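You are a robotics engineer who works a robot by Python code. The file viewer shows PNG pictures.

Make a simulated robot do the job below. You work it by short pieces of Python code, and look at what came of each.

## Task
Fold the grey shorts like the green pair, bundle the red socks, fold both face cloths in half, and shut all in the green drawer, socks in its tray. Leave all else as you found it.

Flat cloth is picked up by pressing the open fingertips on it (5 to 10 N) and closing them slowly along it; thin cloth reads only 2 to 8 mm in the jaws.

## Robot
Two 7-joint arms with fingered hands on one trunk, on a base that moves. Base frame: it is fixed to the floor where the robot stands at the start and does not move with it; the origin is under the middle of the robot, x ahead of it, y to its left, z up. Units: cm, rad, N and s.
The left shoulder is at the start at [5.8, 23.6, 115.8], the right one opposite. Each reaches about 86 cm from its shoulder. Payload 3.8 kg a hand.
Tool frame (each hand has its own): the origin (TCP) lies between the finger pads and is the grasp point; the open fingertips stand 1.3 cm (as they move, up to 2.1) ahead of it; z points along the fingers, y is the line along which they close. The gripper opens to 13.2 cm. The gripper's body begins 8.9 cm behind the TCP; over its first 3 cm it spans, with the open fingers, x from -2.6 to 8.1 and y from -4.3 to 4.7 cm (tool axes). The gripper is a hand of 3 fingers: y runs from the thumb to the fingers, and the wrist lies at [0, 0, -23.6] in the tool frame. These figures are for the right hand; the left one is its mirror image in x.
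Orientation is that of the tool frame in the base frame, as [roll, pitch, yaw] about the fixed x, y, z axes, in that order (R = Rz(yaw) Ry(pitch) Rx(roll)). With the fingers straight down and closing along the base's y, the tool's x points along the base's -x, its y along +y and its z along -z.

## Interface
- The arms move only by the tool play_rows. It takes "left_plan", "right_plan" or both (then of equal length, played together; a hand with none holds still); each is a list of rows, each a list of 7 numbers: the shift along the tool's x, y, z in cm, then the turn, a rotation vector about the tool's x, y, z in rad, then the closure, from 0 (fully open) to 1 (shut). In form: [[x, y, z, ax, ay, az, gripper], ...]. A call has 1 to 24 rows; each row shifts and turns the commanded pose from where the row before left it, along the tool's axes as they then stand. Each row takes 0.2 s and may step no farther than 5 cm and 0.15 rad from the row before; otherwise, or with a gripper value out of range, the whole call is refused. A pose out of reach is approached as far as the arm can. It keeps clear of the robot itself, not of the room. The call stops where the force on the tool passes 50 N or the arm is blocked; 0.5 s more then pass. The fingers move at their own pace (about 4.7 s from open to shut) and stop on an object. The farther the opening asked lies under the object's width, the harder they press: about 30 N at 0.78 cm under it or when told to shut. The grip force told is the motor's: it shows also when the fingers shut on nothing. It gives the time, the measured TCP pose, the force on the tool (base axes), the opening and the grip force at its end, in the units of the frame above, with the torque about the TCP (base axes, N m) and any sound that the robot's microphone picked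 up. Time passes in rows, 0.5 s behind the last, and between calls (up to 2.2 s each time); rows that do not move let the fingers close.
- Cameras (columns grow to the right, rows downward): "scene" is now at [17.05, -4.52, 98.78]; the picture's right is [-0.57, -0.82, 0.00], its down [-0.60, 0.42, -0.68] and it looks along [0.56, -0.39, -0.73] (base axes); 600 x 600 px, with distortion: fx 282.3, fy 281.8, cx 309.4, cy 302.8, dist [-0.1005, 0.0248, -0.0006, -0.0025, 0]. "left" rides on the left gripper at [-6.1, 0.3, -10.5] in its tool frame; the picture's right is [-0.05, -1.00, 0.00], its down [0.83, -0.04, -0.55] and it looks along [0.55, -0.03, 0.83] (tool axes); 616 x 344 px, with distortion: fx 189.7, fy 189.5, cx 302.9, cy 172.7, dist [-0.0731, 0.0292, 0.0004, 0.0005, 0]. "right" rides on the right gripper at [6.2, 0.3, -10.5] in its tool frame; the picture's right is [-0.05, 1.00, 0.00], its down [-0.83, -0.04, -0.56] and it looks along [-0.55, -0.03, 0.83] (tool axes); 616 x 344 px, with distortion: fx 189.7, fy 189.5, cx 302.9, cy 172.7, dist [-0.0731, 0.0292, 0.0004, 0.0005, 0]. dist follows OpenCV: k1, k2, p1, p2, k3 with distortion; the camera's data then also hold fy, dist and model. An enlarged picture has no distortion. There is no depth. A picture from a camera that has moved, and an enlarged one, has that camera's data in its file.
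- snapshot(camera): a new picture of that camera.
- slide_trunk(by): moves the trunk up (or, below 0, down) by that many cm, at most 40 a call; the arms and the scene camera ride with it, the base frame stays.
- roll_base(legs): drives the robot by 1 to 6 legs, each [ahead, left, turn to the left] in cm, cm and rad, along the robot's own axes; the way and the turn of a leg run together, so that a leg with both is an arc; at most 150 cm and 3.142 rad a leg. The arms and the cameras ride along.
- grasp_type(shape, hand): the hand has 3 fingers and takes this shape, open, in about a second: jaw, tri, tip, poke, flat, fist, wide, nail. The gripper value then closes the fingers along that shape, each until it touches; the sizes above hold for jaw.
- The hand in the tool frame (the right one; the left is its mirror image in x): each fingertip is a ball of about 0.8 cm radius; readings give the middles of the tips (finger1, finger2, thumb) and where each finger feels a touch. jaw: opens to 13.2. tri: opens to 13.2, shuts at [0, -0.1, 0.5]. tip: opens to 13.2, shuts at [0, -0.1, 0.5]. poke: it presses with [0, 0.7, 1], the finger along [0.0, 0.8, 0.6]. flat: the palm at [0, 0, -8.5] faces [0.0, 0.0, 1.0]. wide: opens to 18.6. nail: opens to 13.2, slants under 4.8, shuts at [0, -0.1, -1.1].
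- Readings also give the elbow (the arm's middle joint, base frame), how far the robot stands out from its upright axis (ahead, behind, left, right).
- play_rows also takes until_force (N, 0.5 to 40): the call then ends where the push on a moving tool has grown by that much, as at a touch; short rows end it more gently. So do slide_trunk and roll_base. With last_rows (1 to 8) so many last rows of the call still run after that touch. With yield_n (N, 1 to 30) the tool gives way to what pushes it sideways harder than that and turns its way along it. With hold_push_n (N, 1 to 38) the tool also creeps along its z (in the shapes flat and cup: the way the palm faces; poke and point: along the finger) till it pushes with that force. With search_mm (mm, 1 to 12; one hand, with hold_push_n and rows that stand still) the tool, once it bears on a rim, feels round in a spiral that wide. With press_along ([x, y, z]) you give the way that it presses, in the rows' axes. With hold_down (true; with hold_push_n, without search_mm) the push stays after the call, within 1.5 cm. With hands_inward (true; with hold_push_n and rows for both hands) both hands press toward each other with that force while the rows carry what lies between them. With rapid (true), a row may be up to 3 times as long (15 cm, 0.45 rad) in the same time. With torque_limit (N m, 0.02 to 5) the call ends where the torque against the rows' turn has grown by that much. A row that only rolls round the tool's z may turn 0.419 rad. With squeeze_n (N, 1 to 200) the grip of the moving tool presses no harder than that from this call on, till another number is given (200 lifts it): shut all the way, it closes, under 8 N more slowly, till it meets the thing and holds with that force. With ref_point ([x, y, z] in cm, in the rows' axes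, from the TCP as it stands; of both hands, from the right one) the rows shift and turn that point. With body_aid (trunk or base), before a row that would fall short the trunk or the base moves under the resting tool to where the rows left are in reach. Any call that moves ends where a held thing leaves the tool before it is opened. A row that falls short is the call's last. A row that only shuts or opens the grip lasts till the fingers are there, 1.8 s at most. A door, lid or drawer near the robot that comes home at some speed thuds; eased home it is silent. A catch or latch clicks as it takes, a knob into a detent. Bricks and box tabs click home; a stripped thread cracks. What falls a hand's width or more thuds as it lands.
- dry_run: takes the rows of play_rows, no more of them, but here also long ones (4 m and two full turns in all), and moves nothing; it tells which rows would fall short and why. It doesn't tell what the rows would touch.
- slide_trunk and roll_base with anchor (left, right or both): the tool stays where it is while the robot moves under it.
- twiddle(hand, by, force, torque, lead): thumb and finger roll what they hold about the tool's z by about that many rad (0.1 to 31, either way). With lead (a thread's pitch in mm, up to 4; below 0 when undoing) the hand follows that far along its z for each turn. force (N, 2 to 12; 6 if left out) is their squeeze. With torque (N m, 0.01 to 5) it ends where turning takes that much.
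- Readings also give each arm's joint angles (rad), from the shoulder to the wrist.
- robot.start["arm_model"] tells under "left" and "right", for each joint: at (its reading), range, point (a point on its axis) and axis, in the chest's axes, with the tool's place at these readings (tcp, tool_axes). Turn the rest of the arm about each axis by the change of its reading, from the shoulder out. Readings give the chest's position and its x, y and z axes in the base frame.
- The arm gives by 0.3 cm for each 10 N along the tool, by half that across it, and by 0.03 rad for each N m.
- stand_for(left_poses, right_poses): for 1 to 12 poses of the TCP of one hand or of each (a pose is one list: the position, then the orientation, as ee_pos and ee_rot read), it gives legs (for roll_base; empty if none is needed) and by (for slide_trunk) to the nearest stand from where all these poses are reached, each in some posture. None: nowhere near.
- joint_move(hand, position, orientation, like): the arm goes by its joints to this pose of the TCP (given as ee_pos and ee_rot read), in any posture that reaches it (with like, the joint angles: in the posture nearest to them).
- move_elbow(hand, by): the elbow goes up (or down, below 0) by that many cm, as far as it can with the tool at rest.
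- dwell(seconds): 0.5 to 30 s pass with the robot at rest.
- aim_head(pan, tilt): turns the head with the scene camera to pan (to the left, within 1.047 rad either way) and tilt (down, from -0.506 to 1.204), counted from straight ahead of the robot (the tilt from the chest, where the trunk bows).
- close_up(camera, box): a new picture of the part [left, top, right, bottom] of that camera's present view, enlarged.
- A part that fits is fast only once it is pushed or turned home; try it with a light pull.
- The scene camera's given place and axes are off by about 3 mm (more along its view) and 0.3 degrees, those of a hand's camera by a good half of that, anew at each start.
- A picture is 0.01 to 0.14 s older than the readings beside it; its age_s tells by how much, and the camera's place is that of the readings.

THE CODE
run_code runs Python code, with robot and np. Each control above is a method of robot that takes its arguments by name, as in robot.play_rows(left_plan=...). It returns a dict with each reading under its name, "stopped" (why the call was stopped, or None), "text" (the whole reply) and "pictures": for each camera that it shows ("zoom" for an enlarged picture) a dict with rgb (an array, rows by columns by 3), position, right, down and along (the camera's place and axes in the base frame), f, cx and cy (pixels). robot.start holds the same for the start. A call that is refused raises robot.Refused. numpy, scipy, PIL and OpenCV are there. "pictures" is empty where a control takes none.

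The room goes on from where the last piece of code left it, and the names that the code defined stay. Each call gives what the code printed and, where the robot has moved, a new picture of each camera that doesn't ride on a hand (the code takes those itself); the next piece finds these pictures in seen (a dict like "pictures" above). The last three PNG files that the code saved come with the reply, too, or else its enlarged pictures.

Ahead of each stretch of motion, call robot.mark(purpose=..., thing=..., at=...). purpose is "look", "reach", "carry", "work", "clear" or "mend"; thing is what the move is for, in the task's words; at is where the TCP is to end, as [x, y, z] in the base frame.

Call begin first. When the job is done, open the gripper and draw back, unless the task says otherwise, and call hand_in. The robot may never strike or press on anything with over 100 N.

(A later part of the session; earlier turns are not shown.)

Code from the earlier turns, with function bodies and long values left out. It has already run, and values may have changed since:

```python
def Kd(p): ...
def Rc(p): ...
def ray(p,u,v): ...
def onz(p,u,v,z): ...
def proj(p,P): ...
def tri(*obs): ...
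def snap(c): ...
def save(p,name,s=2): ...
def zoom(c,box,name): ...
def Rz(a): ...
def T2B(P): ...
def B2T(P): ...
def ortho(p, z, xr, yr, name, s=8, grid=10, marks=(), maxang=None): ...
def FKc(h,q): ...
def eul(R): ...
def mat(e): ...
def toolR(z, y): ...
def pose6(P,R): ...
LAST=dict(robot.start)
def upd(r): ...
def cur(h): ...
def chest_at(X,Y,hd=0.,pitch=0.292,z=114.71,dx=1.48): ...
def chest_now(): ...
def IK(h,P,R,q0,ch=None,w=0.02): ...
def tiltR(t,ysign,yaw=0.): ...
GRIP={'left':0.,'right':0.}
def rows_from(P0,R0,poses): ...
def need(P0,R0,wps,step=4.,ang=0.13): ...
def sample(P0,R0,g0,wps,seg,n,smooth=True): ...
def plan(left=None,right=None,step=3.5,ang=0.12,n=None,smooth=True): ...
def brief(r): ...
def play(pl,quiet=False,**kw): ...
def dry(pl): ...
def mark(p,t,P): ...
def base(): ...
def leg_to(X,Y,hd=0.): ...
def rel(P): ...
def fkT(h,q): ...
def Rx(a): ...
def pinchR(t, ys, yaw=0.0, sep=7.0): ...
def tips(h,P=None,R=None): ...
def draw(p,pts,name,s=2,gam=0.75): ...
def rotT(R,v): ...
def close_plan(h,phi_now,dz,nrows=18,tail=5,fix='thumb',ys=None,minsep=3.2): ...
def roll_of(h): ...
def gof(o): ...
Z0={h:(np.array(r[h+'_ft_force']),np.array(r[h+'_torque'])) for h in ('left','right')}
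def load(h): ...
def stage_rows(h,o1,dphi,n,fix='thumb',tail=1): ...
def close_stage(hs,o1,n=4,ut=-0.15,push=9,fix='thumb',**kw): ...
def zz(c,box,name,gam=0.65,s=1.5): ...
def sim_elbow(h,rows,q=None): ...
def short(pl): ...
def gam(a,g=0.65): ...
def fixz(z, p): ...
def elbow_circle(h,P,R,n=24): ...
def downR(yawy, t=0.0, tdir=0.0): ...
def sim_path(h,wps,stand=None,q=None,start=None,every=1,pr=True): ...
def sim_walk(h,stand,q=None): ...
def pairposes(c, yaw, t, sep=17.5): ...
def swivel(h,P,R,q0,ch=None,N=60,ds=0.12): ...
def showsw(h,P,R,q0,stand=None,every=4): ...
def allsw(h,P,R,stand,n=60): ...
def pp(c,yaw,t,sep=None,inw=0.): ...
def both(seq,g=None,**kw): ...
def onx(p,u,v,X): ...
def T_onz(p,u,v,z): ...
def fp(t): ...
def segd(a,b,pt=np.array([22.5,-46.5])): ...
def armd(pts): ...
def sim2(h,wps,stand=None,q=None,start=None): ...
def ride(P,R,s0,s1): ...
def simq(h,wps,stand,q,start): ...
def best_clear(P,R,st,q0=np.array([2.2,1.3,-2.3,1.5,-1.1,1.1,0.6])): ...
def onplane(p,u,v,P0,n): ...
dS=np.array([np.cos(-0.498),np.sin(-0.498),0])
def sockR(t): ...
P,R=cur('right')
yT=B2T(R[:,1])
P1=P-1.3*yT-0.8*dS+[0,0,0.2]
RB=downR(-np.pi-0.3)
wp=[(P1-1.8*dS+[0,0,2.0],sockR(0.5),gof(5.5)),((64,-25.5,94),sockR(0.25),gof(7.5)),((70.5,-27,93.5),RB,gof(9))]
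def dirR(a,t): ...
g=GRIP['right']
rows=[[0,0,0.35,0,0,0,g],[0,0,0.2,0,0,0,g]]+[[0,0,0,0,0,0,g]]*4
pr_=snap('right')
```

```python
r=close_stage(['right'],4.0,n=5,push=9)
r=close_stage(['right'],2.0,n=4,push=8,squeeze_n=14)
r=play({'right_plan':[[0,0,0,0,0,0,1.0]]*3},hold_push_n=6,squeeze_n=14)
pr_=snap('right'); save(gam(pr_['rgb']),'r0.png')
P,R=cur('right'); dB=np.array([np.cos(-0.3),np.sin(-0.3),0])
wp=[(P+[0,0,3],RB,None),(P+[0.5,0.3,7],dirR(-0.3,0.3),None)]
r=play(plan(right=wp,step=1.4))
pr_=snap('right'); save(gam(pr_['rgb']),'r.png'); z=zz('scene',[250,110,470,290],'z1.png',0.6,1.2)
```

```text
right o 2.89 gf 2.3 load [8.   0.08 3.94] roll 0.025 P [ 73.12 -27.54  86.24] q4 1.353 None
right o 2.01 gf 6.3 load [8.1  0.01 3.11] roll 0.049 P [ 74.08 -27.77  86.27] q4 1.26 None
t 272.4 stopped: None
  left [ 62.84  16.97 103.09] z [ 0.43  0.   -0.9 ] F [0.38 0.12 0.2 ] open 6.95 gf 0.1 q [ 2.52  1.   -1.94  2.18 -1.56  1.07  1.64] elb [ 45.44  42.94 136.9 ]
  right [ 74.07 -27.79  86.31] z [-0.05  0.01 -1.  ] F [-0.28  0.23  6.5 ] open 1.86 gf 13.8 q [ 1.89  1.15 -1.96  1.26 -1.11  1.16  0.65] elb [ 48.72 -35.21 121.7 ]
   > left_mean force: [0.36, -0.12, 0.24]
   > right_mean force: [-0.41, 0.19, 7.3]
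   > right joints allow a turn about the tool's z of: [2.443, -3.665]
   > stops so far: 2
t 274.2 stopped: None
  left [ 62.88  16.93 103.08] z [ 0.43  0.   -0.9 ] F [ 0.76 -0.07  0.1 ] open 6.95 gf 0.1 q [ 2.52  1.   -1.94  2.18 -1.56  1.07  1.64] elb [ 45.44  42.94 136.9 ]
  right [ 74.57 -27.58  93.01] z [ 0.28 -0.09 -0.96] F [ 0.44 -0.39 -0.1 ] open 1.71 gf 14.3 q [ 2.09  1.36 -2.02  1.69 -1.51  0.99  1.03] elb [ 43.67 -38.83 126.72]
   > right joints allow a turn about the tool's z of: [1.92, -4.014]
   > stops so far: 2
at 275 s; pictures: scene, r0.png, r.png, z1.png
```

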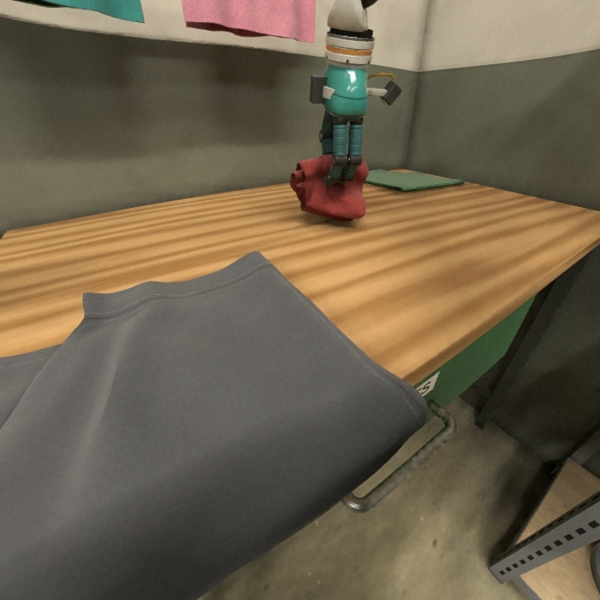

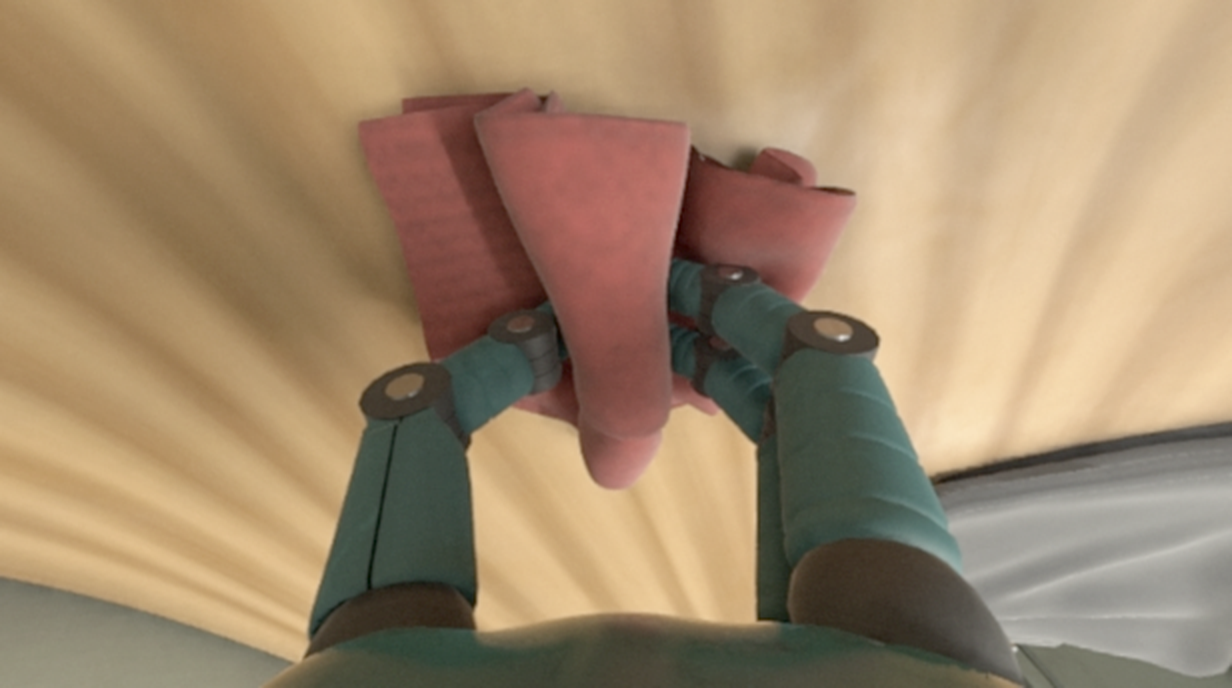

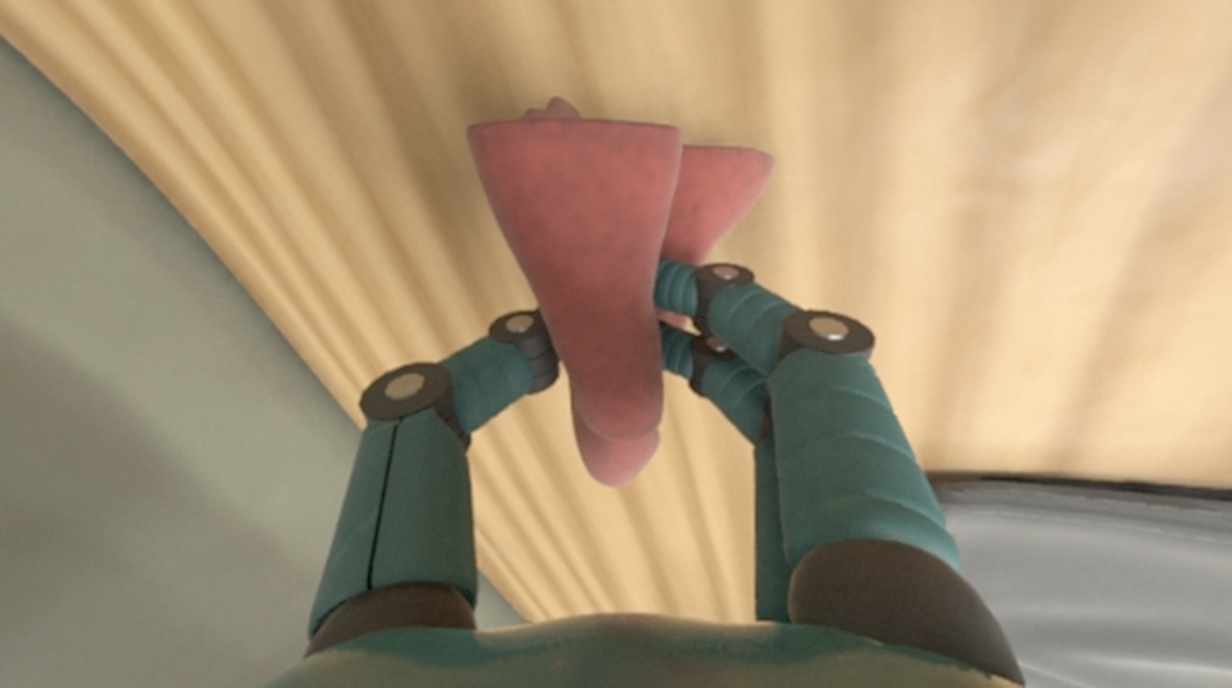

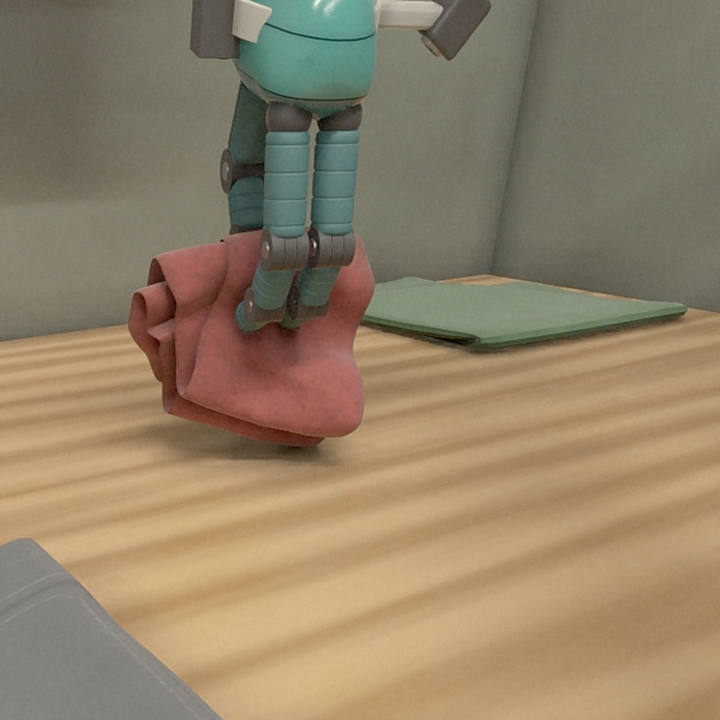

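```python
wp=[((75,-27.3,92.8),dirR(-0.3,0.7),None),((73,-26.3,89.8),dirR(-0.3,0.85),None),((69,-24.8,87.6),dirR(-0.3,0.87),None)]
q=sim2('right',wp)
mark('work','red socks',wp[-1][0])
pl=plan(right=wp,step=1.3); dry(pl)
r=play(pl,until_force=6)
pr_=snap('right'); save(gam(pr_['rgb']),'r.png'); z=zz('scene',[240,130,460,310],'z1.png',0.6,1.2)
```

```text
r [ 75.  -27.3  92.8] elb [ 42. -41. 125.] rack 18.8 err 0.00 [ 2.02  1.45 -2.02  2.02 -2.28  0.93  1.66]
r [ 73.  -26.3  89.8] elb [ 42. -41. 123.] rack 18.8 err 0.00 [ 1.87  1.42 -2.01  2.15 -2.67  1.06  1.97]
r [ 69.  -24.8  87.6] elb [ 43. -41. 121.] rack 19.2 err 0.00 [ 1.79  1.4  -2.02  2.28 -2.81  1.2   2.1 ]
every row is in reach
right fingertips at the last pose, as now bent (base frame): [[57.1, -45.1, 86.1], [58.5, -43.1, 86.2], [59.3, -45.2, 88.5]]
t 279.1 stopped: None
  left [ 62.86  16.93 103.09] z [ 0.43  0.   -0.9 ] F [ 0.6  -0.23 -0.3 ] open 6.95 gf 0.1 q [ 2.51  1.   -1.94  2.18 -1.56  1.06  1.64] elb [ 45.46  42.95 136.99]
  right [ 69.   -24.77  87.6 ] z [ 0.73 -0.22 -0.64] F [ 0.66 -0.42  0.3 ] open 1.67 gf 14.1 q [ 1.84  1.39 -2.1   2.28 -2.83  1.18  2.14] elb [ 43.13 -40.77 122.  ]
   > right joints allow a turn about the tool's z of: [1.047, -5.411]
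   > stops so far: 2
at 279 s; pictures: scene, r.png, z1.png
```

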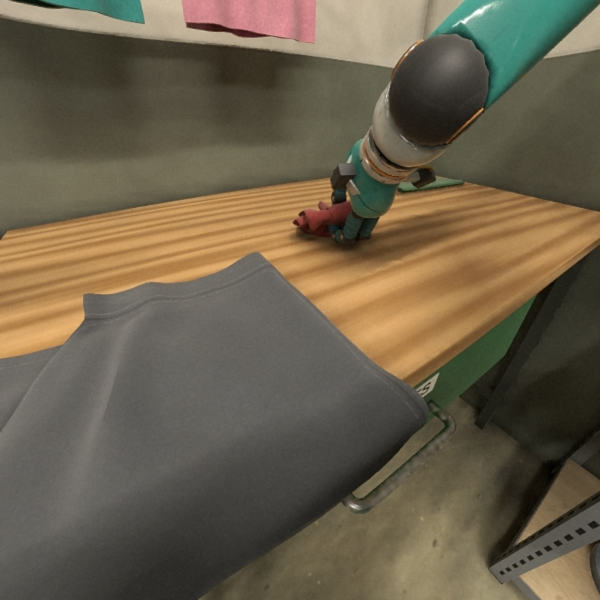

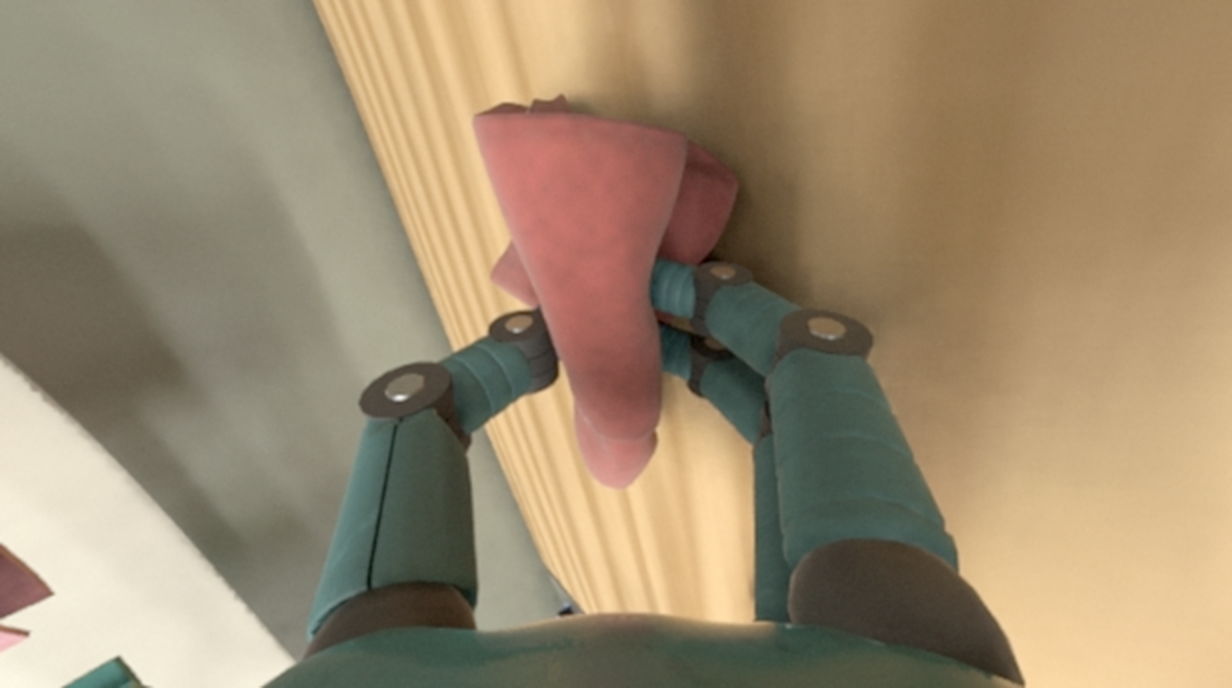

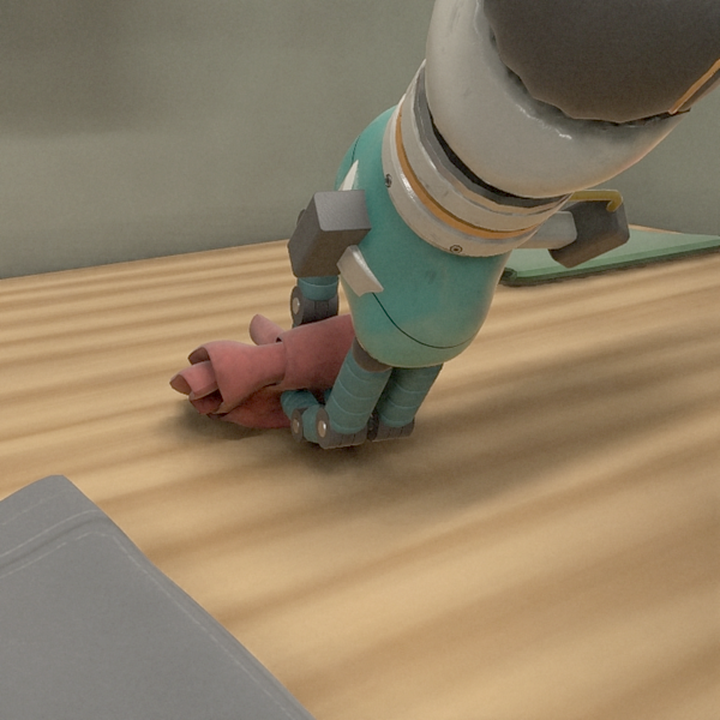

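```python
mark('clear','red socks',(60,-22,97))
P,R=cur('right'); yT=B2T(R[:,1])
P1=P-1.3*yT-0.5*dB
r=play(plan(right=[(P1,R,gof(4.3))],n=6,smooth=False),quiet=True)
P2=P1-1.3*yT-4.5*dB+[0,0,-0.1]
R2=dirR(-0.3,0.72)
wp=[(P2,R2,gof(7.0)),(P2-2.5*dB+[0,0,1.5],dirR(-0.3,0.6),gof(7.5))]
q=sim2('right',wp+[(P2-2*dB+[0,0,8],dirR(-0.3,0.45))])
r=play(plan(right=wp,n=8),until_force=8)
pr_=snap('right'); save(gam(pr_['rgb']),'r.png'); z=zz('scene',[240,130,460,310],'z1.png',0.6,1.2)
```

```text
r [ 65.81 -23.79  89.49] elb [ 41. -42. 124.] rack 18.1 err 0.00 [ 1.96  1.47 -2.09  2.36 -2.56  1.14  1.99]
r [ 63.43 -23.05  90.99] elb [ 39. -42. 126.] rack 16.7 err 0.00 [ 2.05  1.52 -2.07  2.4  -2.33  1.12  1.86]
r [ 63.9  -23.2   97.49] elb [ 37. -43. 128.] rack 14.6 err 0.00 [ 2.24  1.6  -1.99  2.29 -1.85  1.15  1.5 ]
t 284.4 stopped: None
  left [ 62.89  16.93 103.06] z [ 0.43  0.   -0.9 ] F [ 0.63 -0.33  0.3 ] open 6.95 gf 0.0 q [ 2.52  1.01 -1.94  2.18 -1.56  1.07  1.64] elb [ 45.41  43.05 136.92]
  right [ 63.35 -22.98  90.97] z [ 0.54 -0.16 -0.83] F [ 0.53 -0.36  0.1 ] open 7.37 gf 0.1 q [ 2.08  1.53 -2.09  2.4  -2.33  1.11  1.86] elb [ 39.49 -42.15 125.89]
   > right joints allow a turn about the tool's z of: [1.222, -5.061]
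   > stops so far: 2
at 284 s; pictures: scene, r.png, z1.png
```

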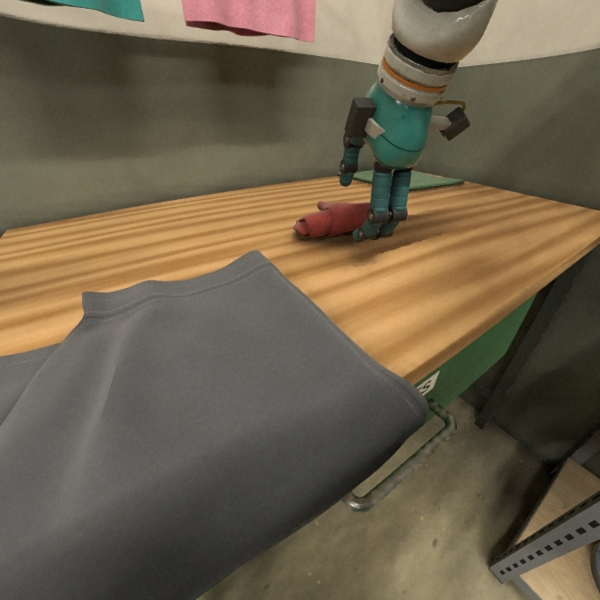

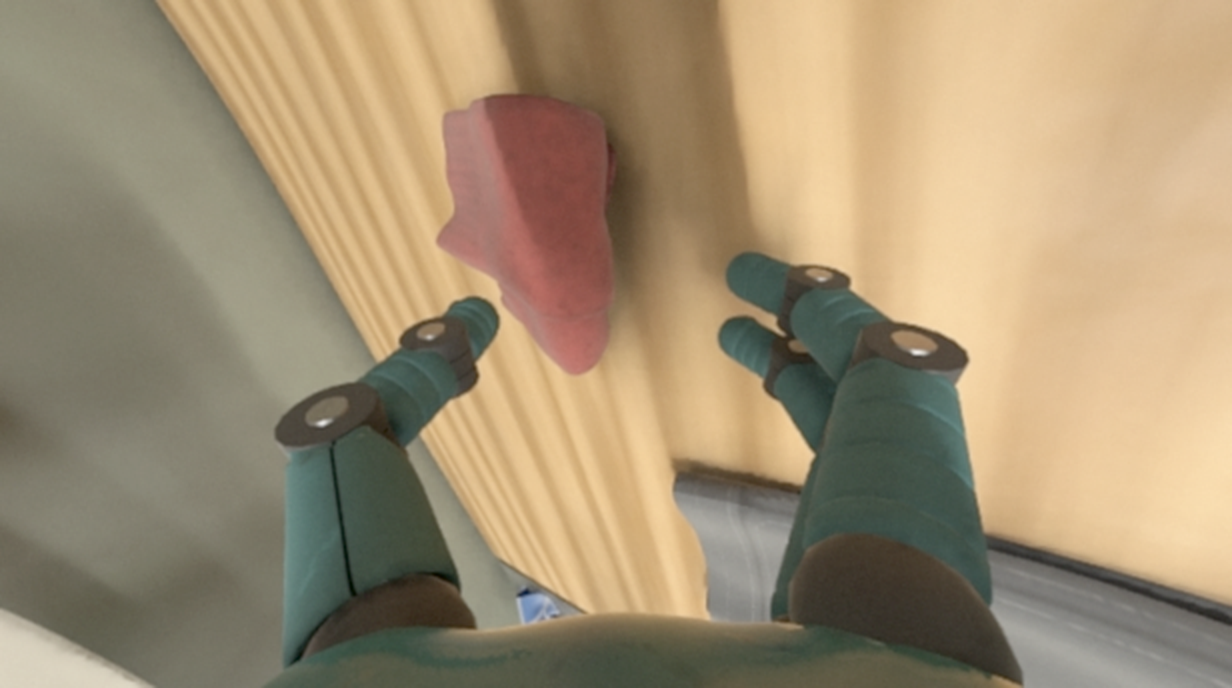

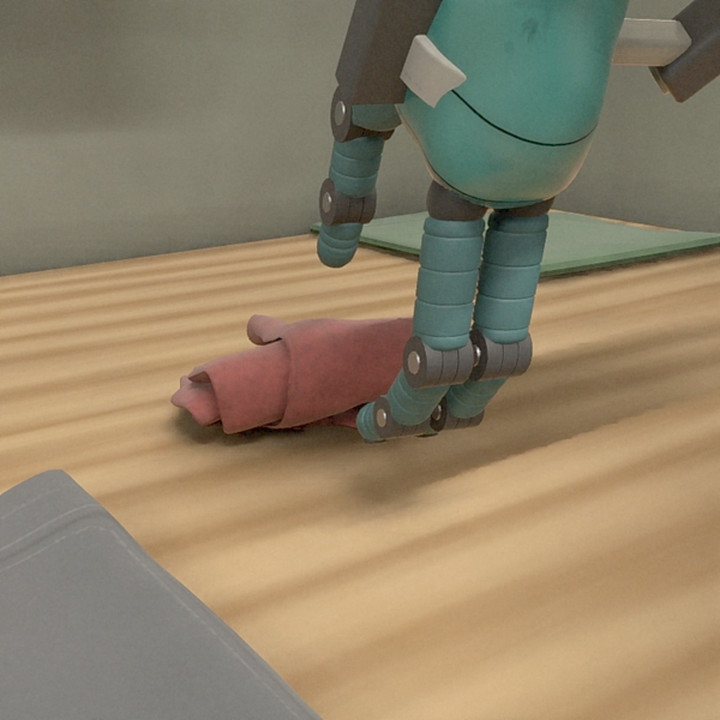

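```python
ortho(pr_,88.0,(55,85),(-40,-12),'o1.png',s=18,grid=5)
r=upd(robot.aim_head(pan=-0.15,tilt=-0.3))
ps=snap('scene'); save(gam(ps['rgb']),'s.png')
```

```text
at 286 s; pictures: scene, o1.png, s.png
```

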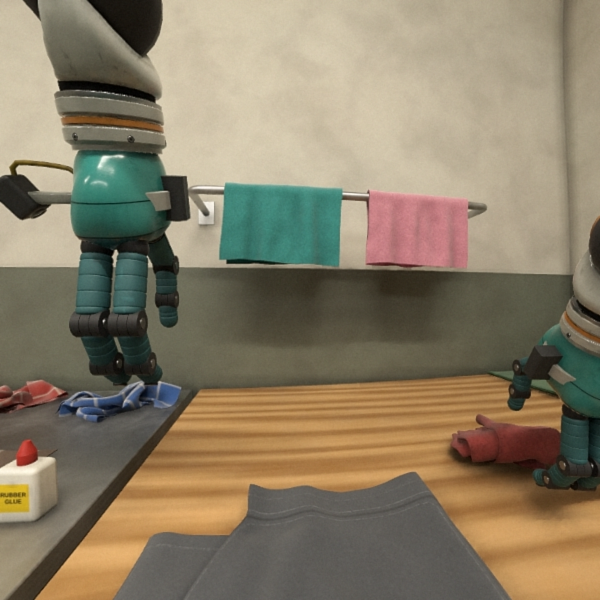

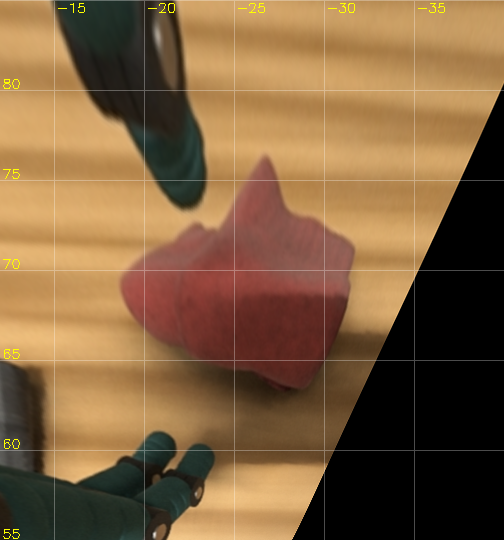

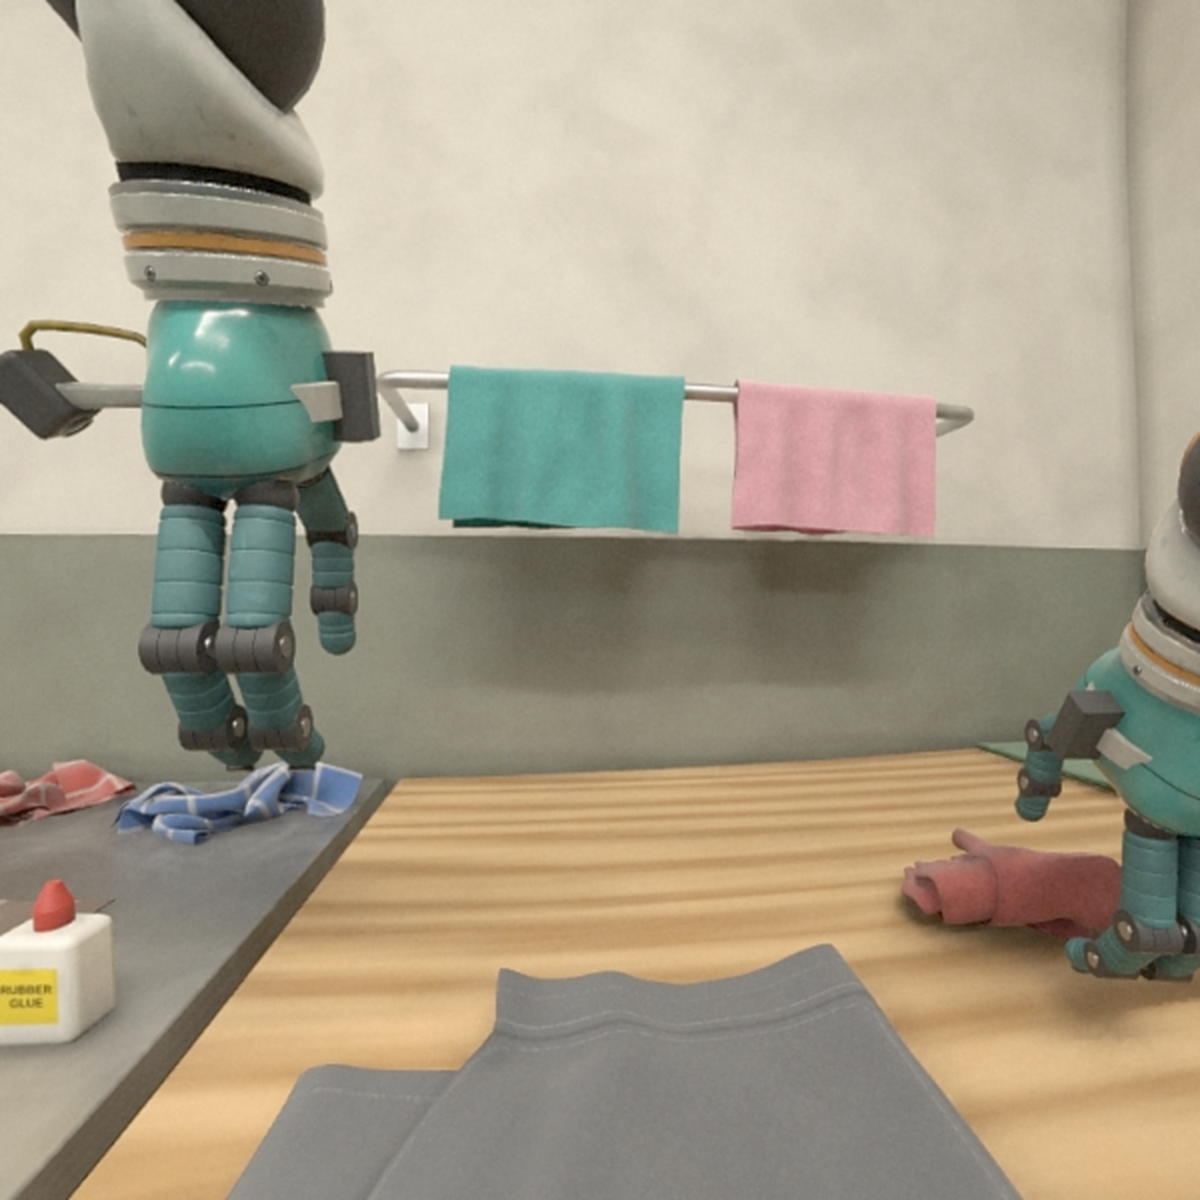

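```python
zt=fixz(zz('scene',[200,150,360,310],'z1.png',0.7,1.5),ps)
zp=fixz(zz('scene',[350,160,500,310],'z2.png',0.7,1.5),ps)
pl_=snap('left'); save(gam(pl_['rgb']),'l.png')
print(ps['position'],B2T(ps['position']))
for nm,uv in [('teal TL',(225,183)),('teal TR',(342,189)),('teal BL',(220,259)),('teal BR',(339,266)),('pink TL',(369,191)),('pink TR',(468,199)),('pink BL',(366,263)),('pink BR',(467,267))]:
    print(nm,onx(ps,*uv,93.3))
```

```text
[ 37.19  -4.94 106.15] [ 36.94   6.53 106.15]
teal TL [ 93.3   15.36 129.79]
teal TR [ 93.3   -8.37 129.82]
teal BL [ 93.3  16.1 114.6]
teal BR [ 93.3   -7.62 113.61]
pink TL [ 93.3  -14.29 129.81]
pink TR [ 93.3 -38.5 130. ]
pink BL [ 93.3  -13.43 114.37]
pink BR [ 93.3  -37.78 114.19]
at 286 s; pictures: z1.png, z2.png, l.png
```

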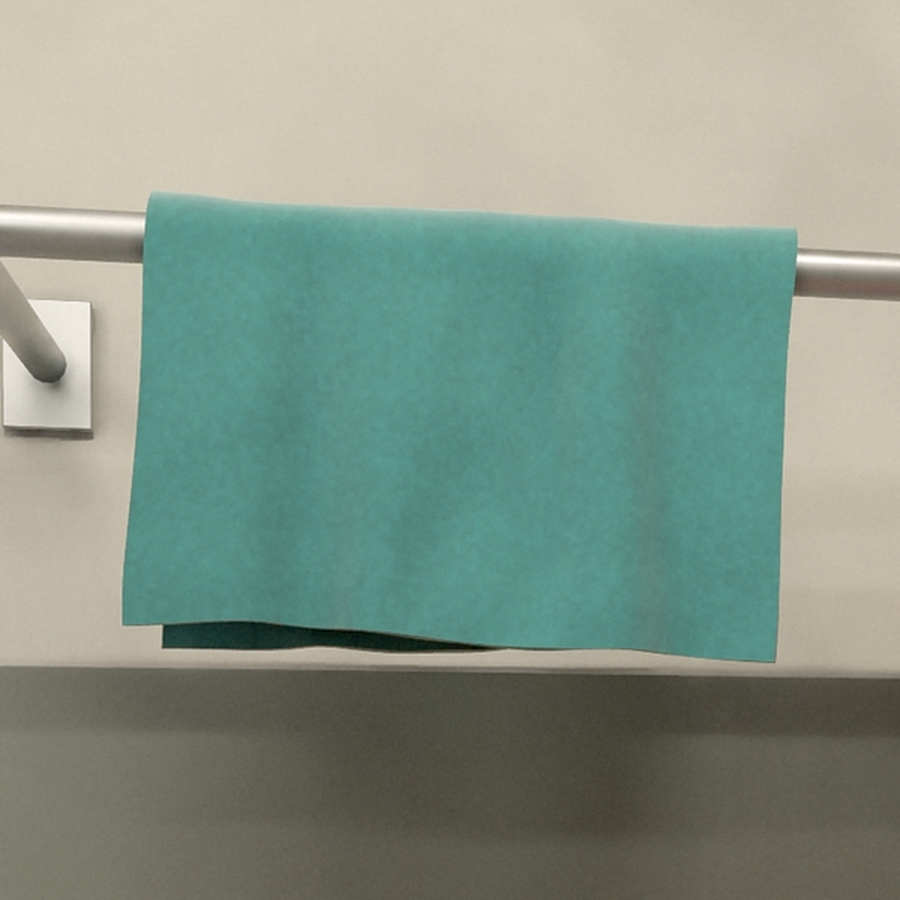

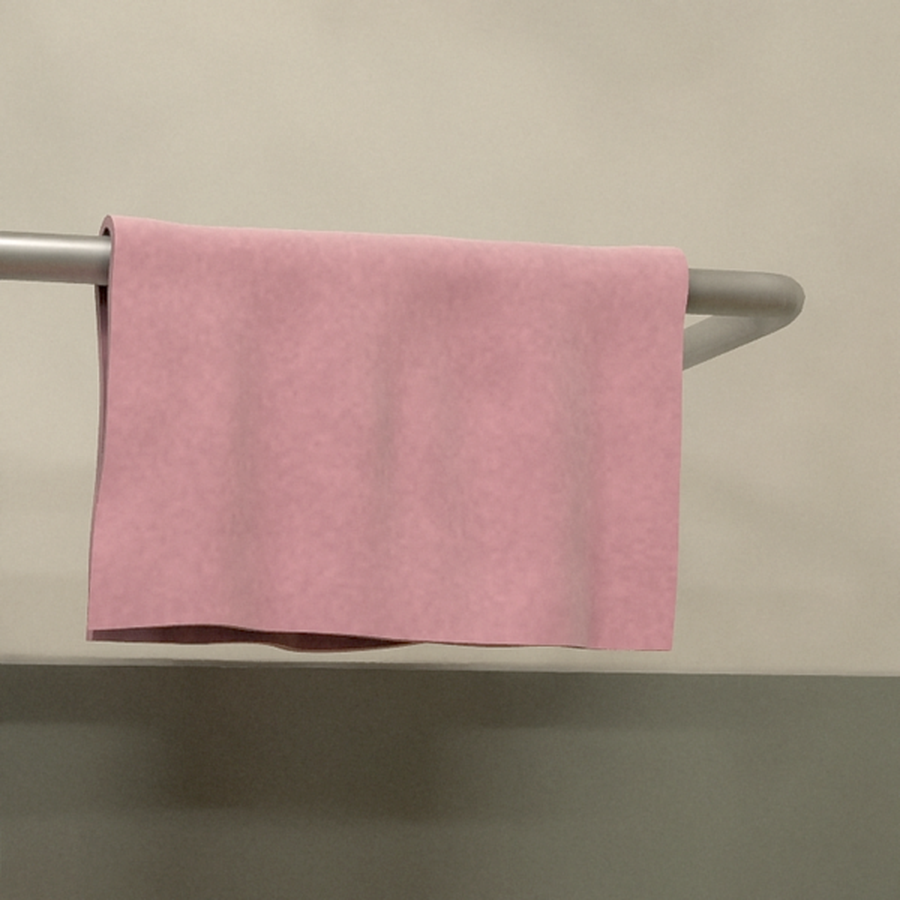

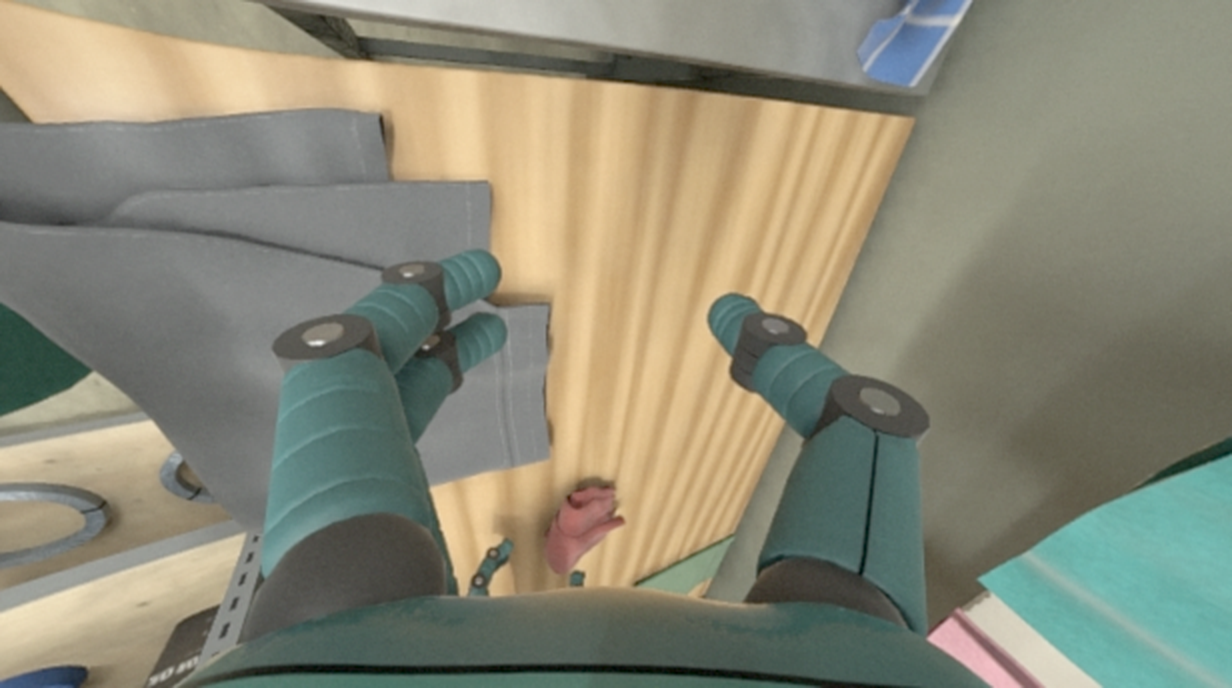

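```python
C0=np.array([94.5,0,128.9])
def rail_axes(t):
    R=fp(t); return B2T(R[:,1]),B2T(R[:,2])
T8=0.8; yT,zT=rail_axes(T8); print(yT,zT)
s0=(*base()[0],base()[1])
s1=(22,3.5,0)
pre=C0-11*zT+1.0*yT
def rp(h,P,Yc,sep=16.6): return np.array([P[0],Yc+(sep/2 if h=='left' else -sep/2),P[2]])
QQ={}
for h in ('left','right'):
    p_=rp(h,pre,3.5)-np.array([s1[0]-s0[0],s1[1]-s0[1],0])
    wp=[((66,-18,103),fp(0.6)),(p_,fp(T8))] if h=='right' else [((66,17,112),fp(0.6)),(p_,fp(T8))]
    q=sim2(h,wp)
    q=sim2(h,[(rp(h,C0+1*zT+1.5*yT,3.5),fp(T8)),(rp(h,C0-3*zT,3.5),fp(T8)),(rp(h,(85,0,137),3.5),fp(1.0))],stand=s1,q=q,start=(rp(h,pre,3.5),fp(T8)))
    QQ[h]=q
for s2 in [(23.5,-10,-0.15),(23.5,-8,-0.2),(23,-11,-0.1)]:
    for h in ('left','right'):
        for t in (0.8,0.9):
            y_,z_=rail_axes(t)
            q,e,pts=IK(h,rp(h,C0+1*z_+1.5*y_,-26.4),fp(t),QQ[h],chest_at(*s2))
            print(s2,h,t,'err %.2f'%e,'rack %.1f'%armd(pts),q)
```

```text
[-0.7  -0.   -0.72] [ 0.72  0.   -0.7 ]
l [ 66.  17. 112.] elb [ 42.  44. 139.] rack 70.2 err 0.00 [ 2.65  1.06 -1.89  2.1  -1.53  1.15  1.53]
l [ 81.2   16.39 135.85] elb [ 44.  35. 141.] rack 70.7 err 0.00 [ 2.68  0.79 -1.77  1.08 -1.35  1.32  0.81]
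l [ 94.17  11.8  127.13] elb [ 54.  29. 136.] rack 73.7 err 0.00 [ 2.48  0.68 -1.8   0.91 -1.4   1.15  0.77]
l [ 92.35  11.8  130.99] elb [ 53.  28. 138.] rack 73.7 err 0.00 [ 2.54  0.68 -1.78  0.88 -1.38  1.22  0.73]
l [ 85.   11.8 137. ] elb [ 47.  34. 142.] rack 72.2 err 0.00 [ 2.75  0.89 -1.82  1.35 -1.55  1.18  1.05]
r [ 66. -18. 103.] elb [ 37. -42. 130.] rack 14.5 err 0.00 [ 2.36  1.6  -1.96  2.33 -1.87  1.07  1.31]
r [ 81.2   -0.21 135.85] elb [ 45. -20. 141.] rack 15.6 err 0.00 [ 2.64  0.8  -1.69  1.08 -1.42  1.37  0.83]
r [ 94.17  -4.8  127.13] elb [ 54. -22. 136.] rack 27.6 err 0.00 [ 2.45  0.7  -1.72  0.93 -1.48  1.18  0.77]
r [ 92.35  -4.8  130.99] elb [ 53. -22. 137.] rack 27.6 err 0.00 [ 2.51  0.7  -1.7   0.89 -1.45  1.25  0.73]
r [ 85.   -4.8 137. ] elb [ 48. -28. 141.] rack 27.0 err 0.00 [ 2.69  0.92 -1.72  1.37 -1.61  1.23  1.04]
(23.5, -10, -0.15) left 0.8 err 0.01 rack 58.7 [ 2.5   0.45 -1.8   0.7  -1.45  1.28  0.92]
(23.5, -10, -0.15) left 0.9 err 0.00 rack 59.3 [ 2.53  0.51 -1.85  0.9  -1.53  1.19  1.08]
(23.5, -10, -0.15) right 0.8 err 0.00 rack 13.2 [ 2.37  0.85 -1.63  0.94 -1.42  1.13  0.49]
(23.5, -10, -0.15) right 0.9 err 0.00 rack 12.9 [ 2.38  0.92 -1.68  1.1  -1.51  1.    0.62]
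(23.5, -8, -0.2) left 0.8 err 0.01 rack 59.9 [ 2.5   0.46 -1.81  0.71 -1.45  1.3   0.95]
(23.5, -8, -0.2) left 0.9 err 0.00 rack 59.7 [ 2.53  0.52 -1.87  0.9  -1.54  1.21  1.1 ]
(23.5, -8, -0.2) right 0.8 err 0.01 rack 14.5 [ 2.35  0.78 -1.59  0.83 -1.4   1.13  0.4 ]
(23.5, -8, -0.2) right 0.9 err 0.00 rack 14.1 [ 2.36  0.86 -1.64  1.01 -1.48  0.99  0.53]
(23, -11, -0.1) left 0.8 err 0.01 rack 57.0 [ 2.48  0.36 -1.77  0.57 -1.43  1.27  0.83]
(23, -11, -0.1) left 0.9 err 0.01 rack 58.1 [ 2.51  0.45 -1.83  0.8  -1.52  1.17  1.01]
(23, -11, -0.1) right 0.8 err 0.00 rack 12.7 [ 2.38  0.9  -1.66  0.99 -1.44  1.13  0.53]
(23, -11, -0.1) right 0.9 err 0.00 rack 12.5 [ 2.4   0.97 -1.71  1.14 -1.53  1.01  0.66]
at 286 s; pictures: none, as the robot has not moved
```

```python
mark('reach','teal face cloth',(94.2,11.8,127.1))
dstep=np.array([s1[0]-s0[0],s1[1]-s0[1],0])
pl=plan(left=[((64,17,106),fp(0.5),None),((69,17,119),fp(0.65),gof(6)),(rp('left',pre,3.5)-dstep,fp(T8),gof(6))],
        right=[((63.5,-22,97),dirR(-0.25,0.58),None),((69,-11,117),fp(0.68),gof(6)),(rp('right',pre,3.5)-dstep,fp(T8),gof(6))],step=4.0)
print(len(pl['left_plan'])); dry(pl)
r=play(pl)
A={h:snap(h) for h in ('left','right')}
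r=upd(robot.roll_base(legs=[leg_to(*s1)])); brief(r); print(base())
B={h:snap(h) for h in ('left','right')}
save(gam(B['left']['rgb']),'l.png'); save(gam(B['right']['rgb']),'r.png')
```

```text
14
every row is in reach
left fingertips at the last pose, as now bent (base frame): [[80.3, -7.0, 132.3], [79.6, -9.3, 132.3], [85.6, -9.9, 138.7]]
right fingertips at the last pose, as now bent (base frame): [[74.4, -25.0, 132.2], [75.2, -22.8, 132.2], [80.8, -25.8, 138.8]]
t 289.0 stopped: None
  left [ 81.29  16.44 135.72] z [ 0.71  0.   -0.7 ] F [ 0.81 -0.58 -0.1 ] open 6.0 gf 0.1 q [ 2.63  0.79 -1.69  1.07 -1.41  1.36  0.81] elb [ 44.74  35.58 140.61]
  right [ 81.32  -0.14 135.64] z [ 0.71 -0.   -0.7 ] F [ 0.63 -0.33  0.  ] open 5.93 gf 0.1 q [ 2.63  0.8  -1.67  1.07 -1.43  1.38  0.83] elb [ 45.27 -19.76 140.51]
   > left joints allow a turn about the tool's z of: [3.84, -2.269]
   > right joints allow a turn about the tool's z of: [2.094, -3.84]
   > stops so far: 2
t 290.6 stopped: None
  left [ 85.83  11.66 135.86] z [ 0.72 -0.   -0.7 ] F [ 0.6  -0.23 -0.1 ] open 6.0 gf 0.1 q [ 2.64  0.8  -1.69  1.08 -1.42  1.35  0.82] elb [ 49.42  31.08 140.58]
  right [ 85.84  -4.91 135.85] z [ 0.72 -0.01 -0.7 ] F [ 0.41 -0.29  0.2 ] open 5.93 gf 0.0 q [ 2.63  0.8  -1.67  1.08 -1.44  1.37  0.83] elb [ 49.74 -24.53 140.5 ]
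   > stops so far: 2
(array([22.23,  3.3 ]), 0.008000000000000007)
at 291 s; pictures: scene, l.png, r.png
```

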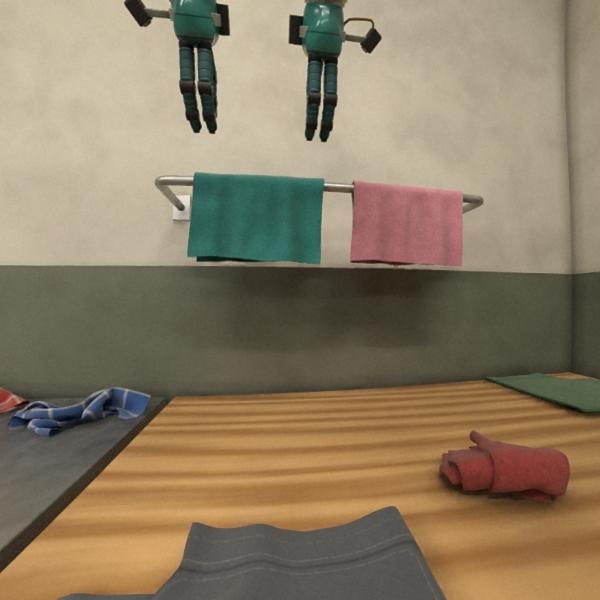

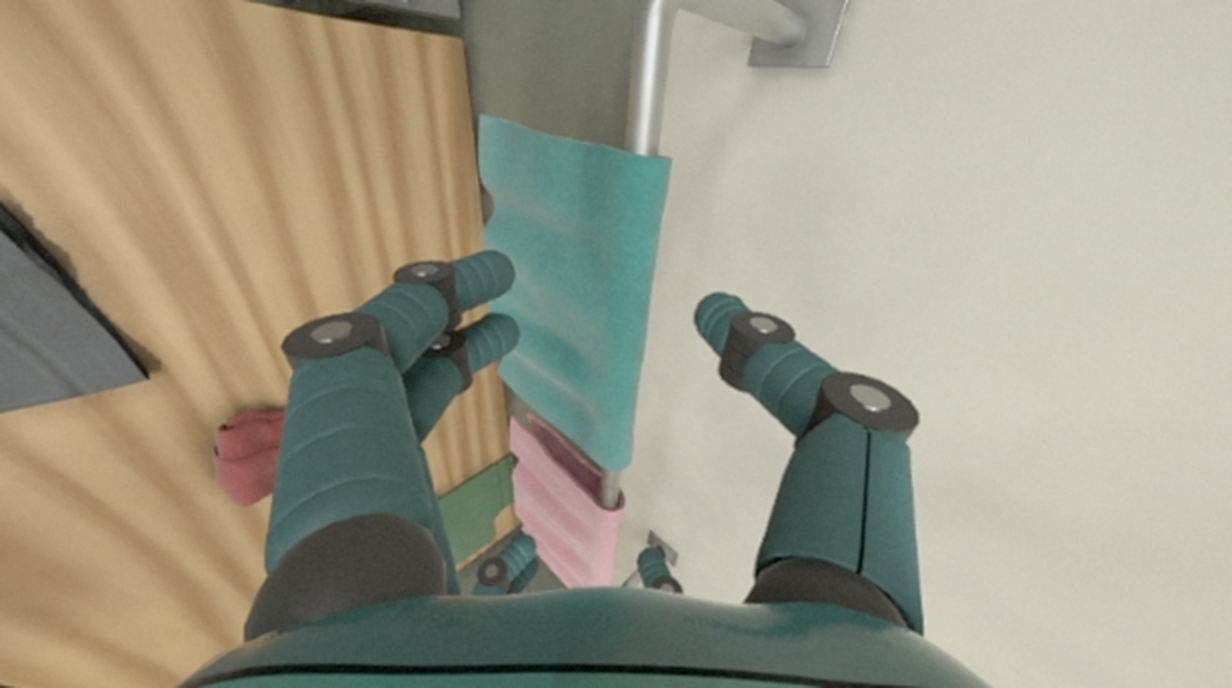

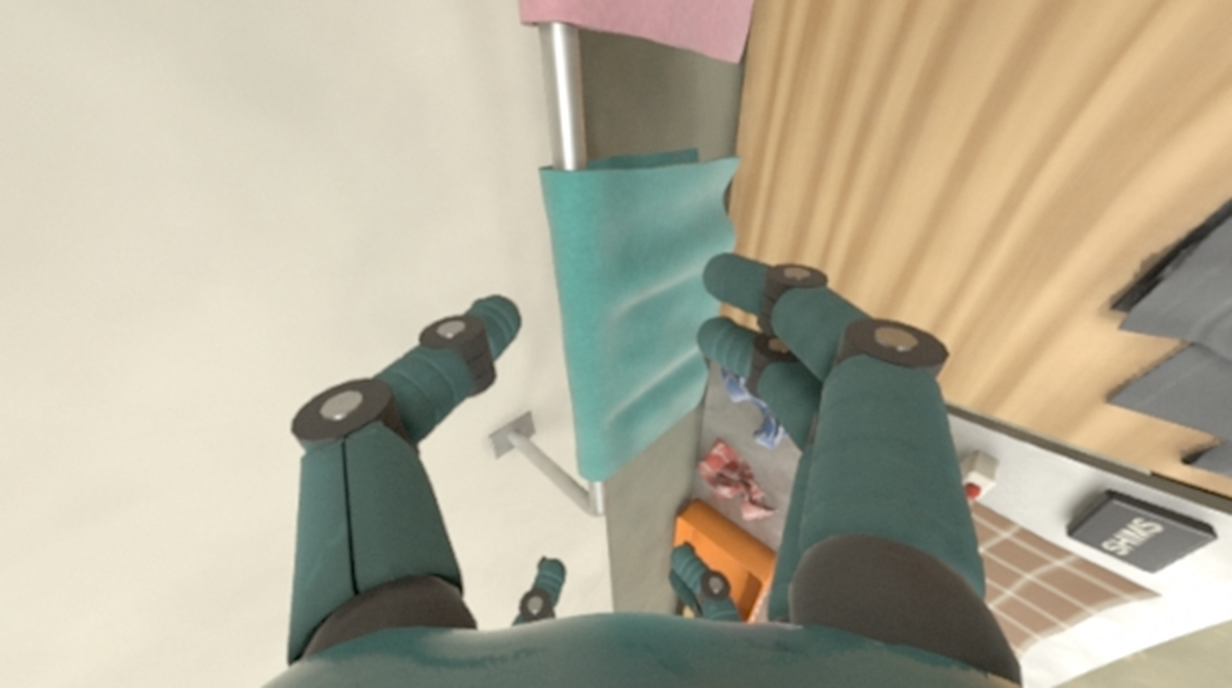

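```python
ps=snap('scene')
zl=fixz(zz('left',[270,0,390,90],'z1.png',0.7,1.5),B['left'])
zr=fixz(zz('right',[225,5,345,95],'z2.png',0.7,1.5),B['right'])
zs=fixz(zz('scene',[300,150,380,230],'z3.png',0.7,1.5),ps)
for z in (zl,zr,zs): print(z['rgb'].shape,z['f'],z['cx'],z['cy'])
```

```text
(346, 616, 3) 676.0 206.9 646.0
(346, 616, 3) 676.0 375.3 627.2
(600, 600, 3) 1987.4 74.5 1116.7
at 291 s; pictures: z1.png, z2.png, z3.png
```

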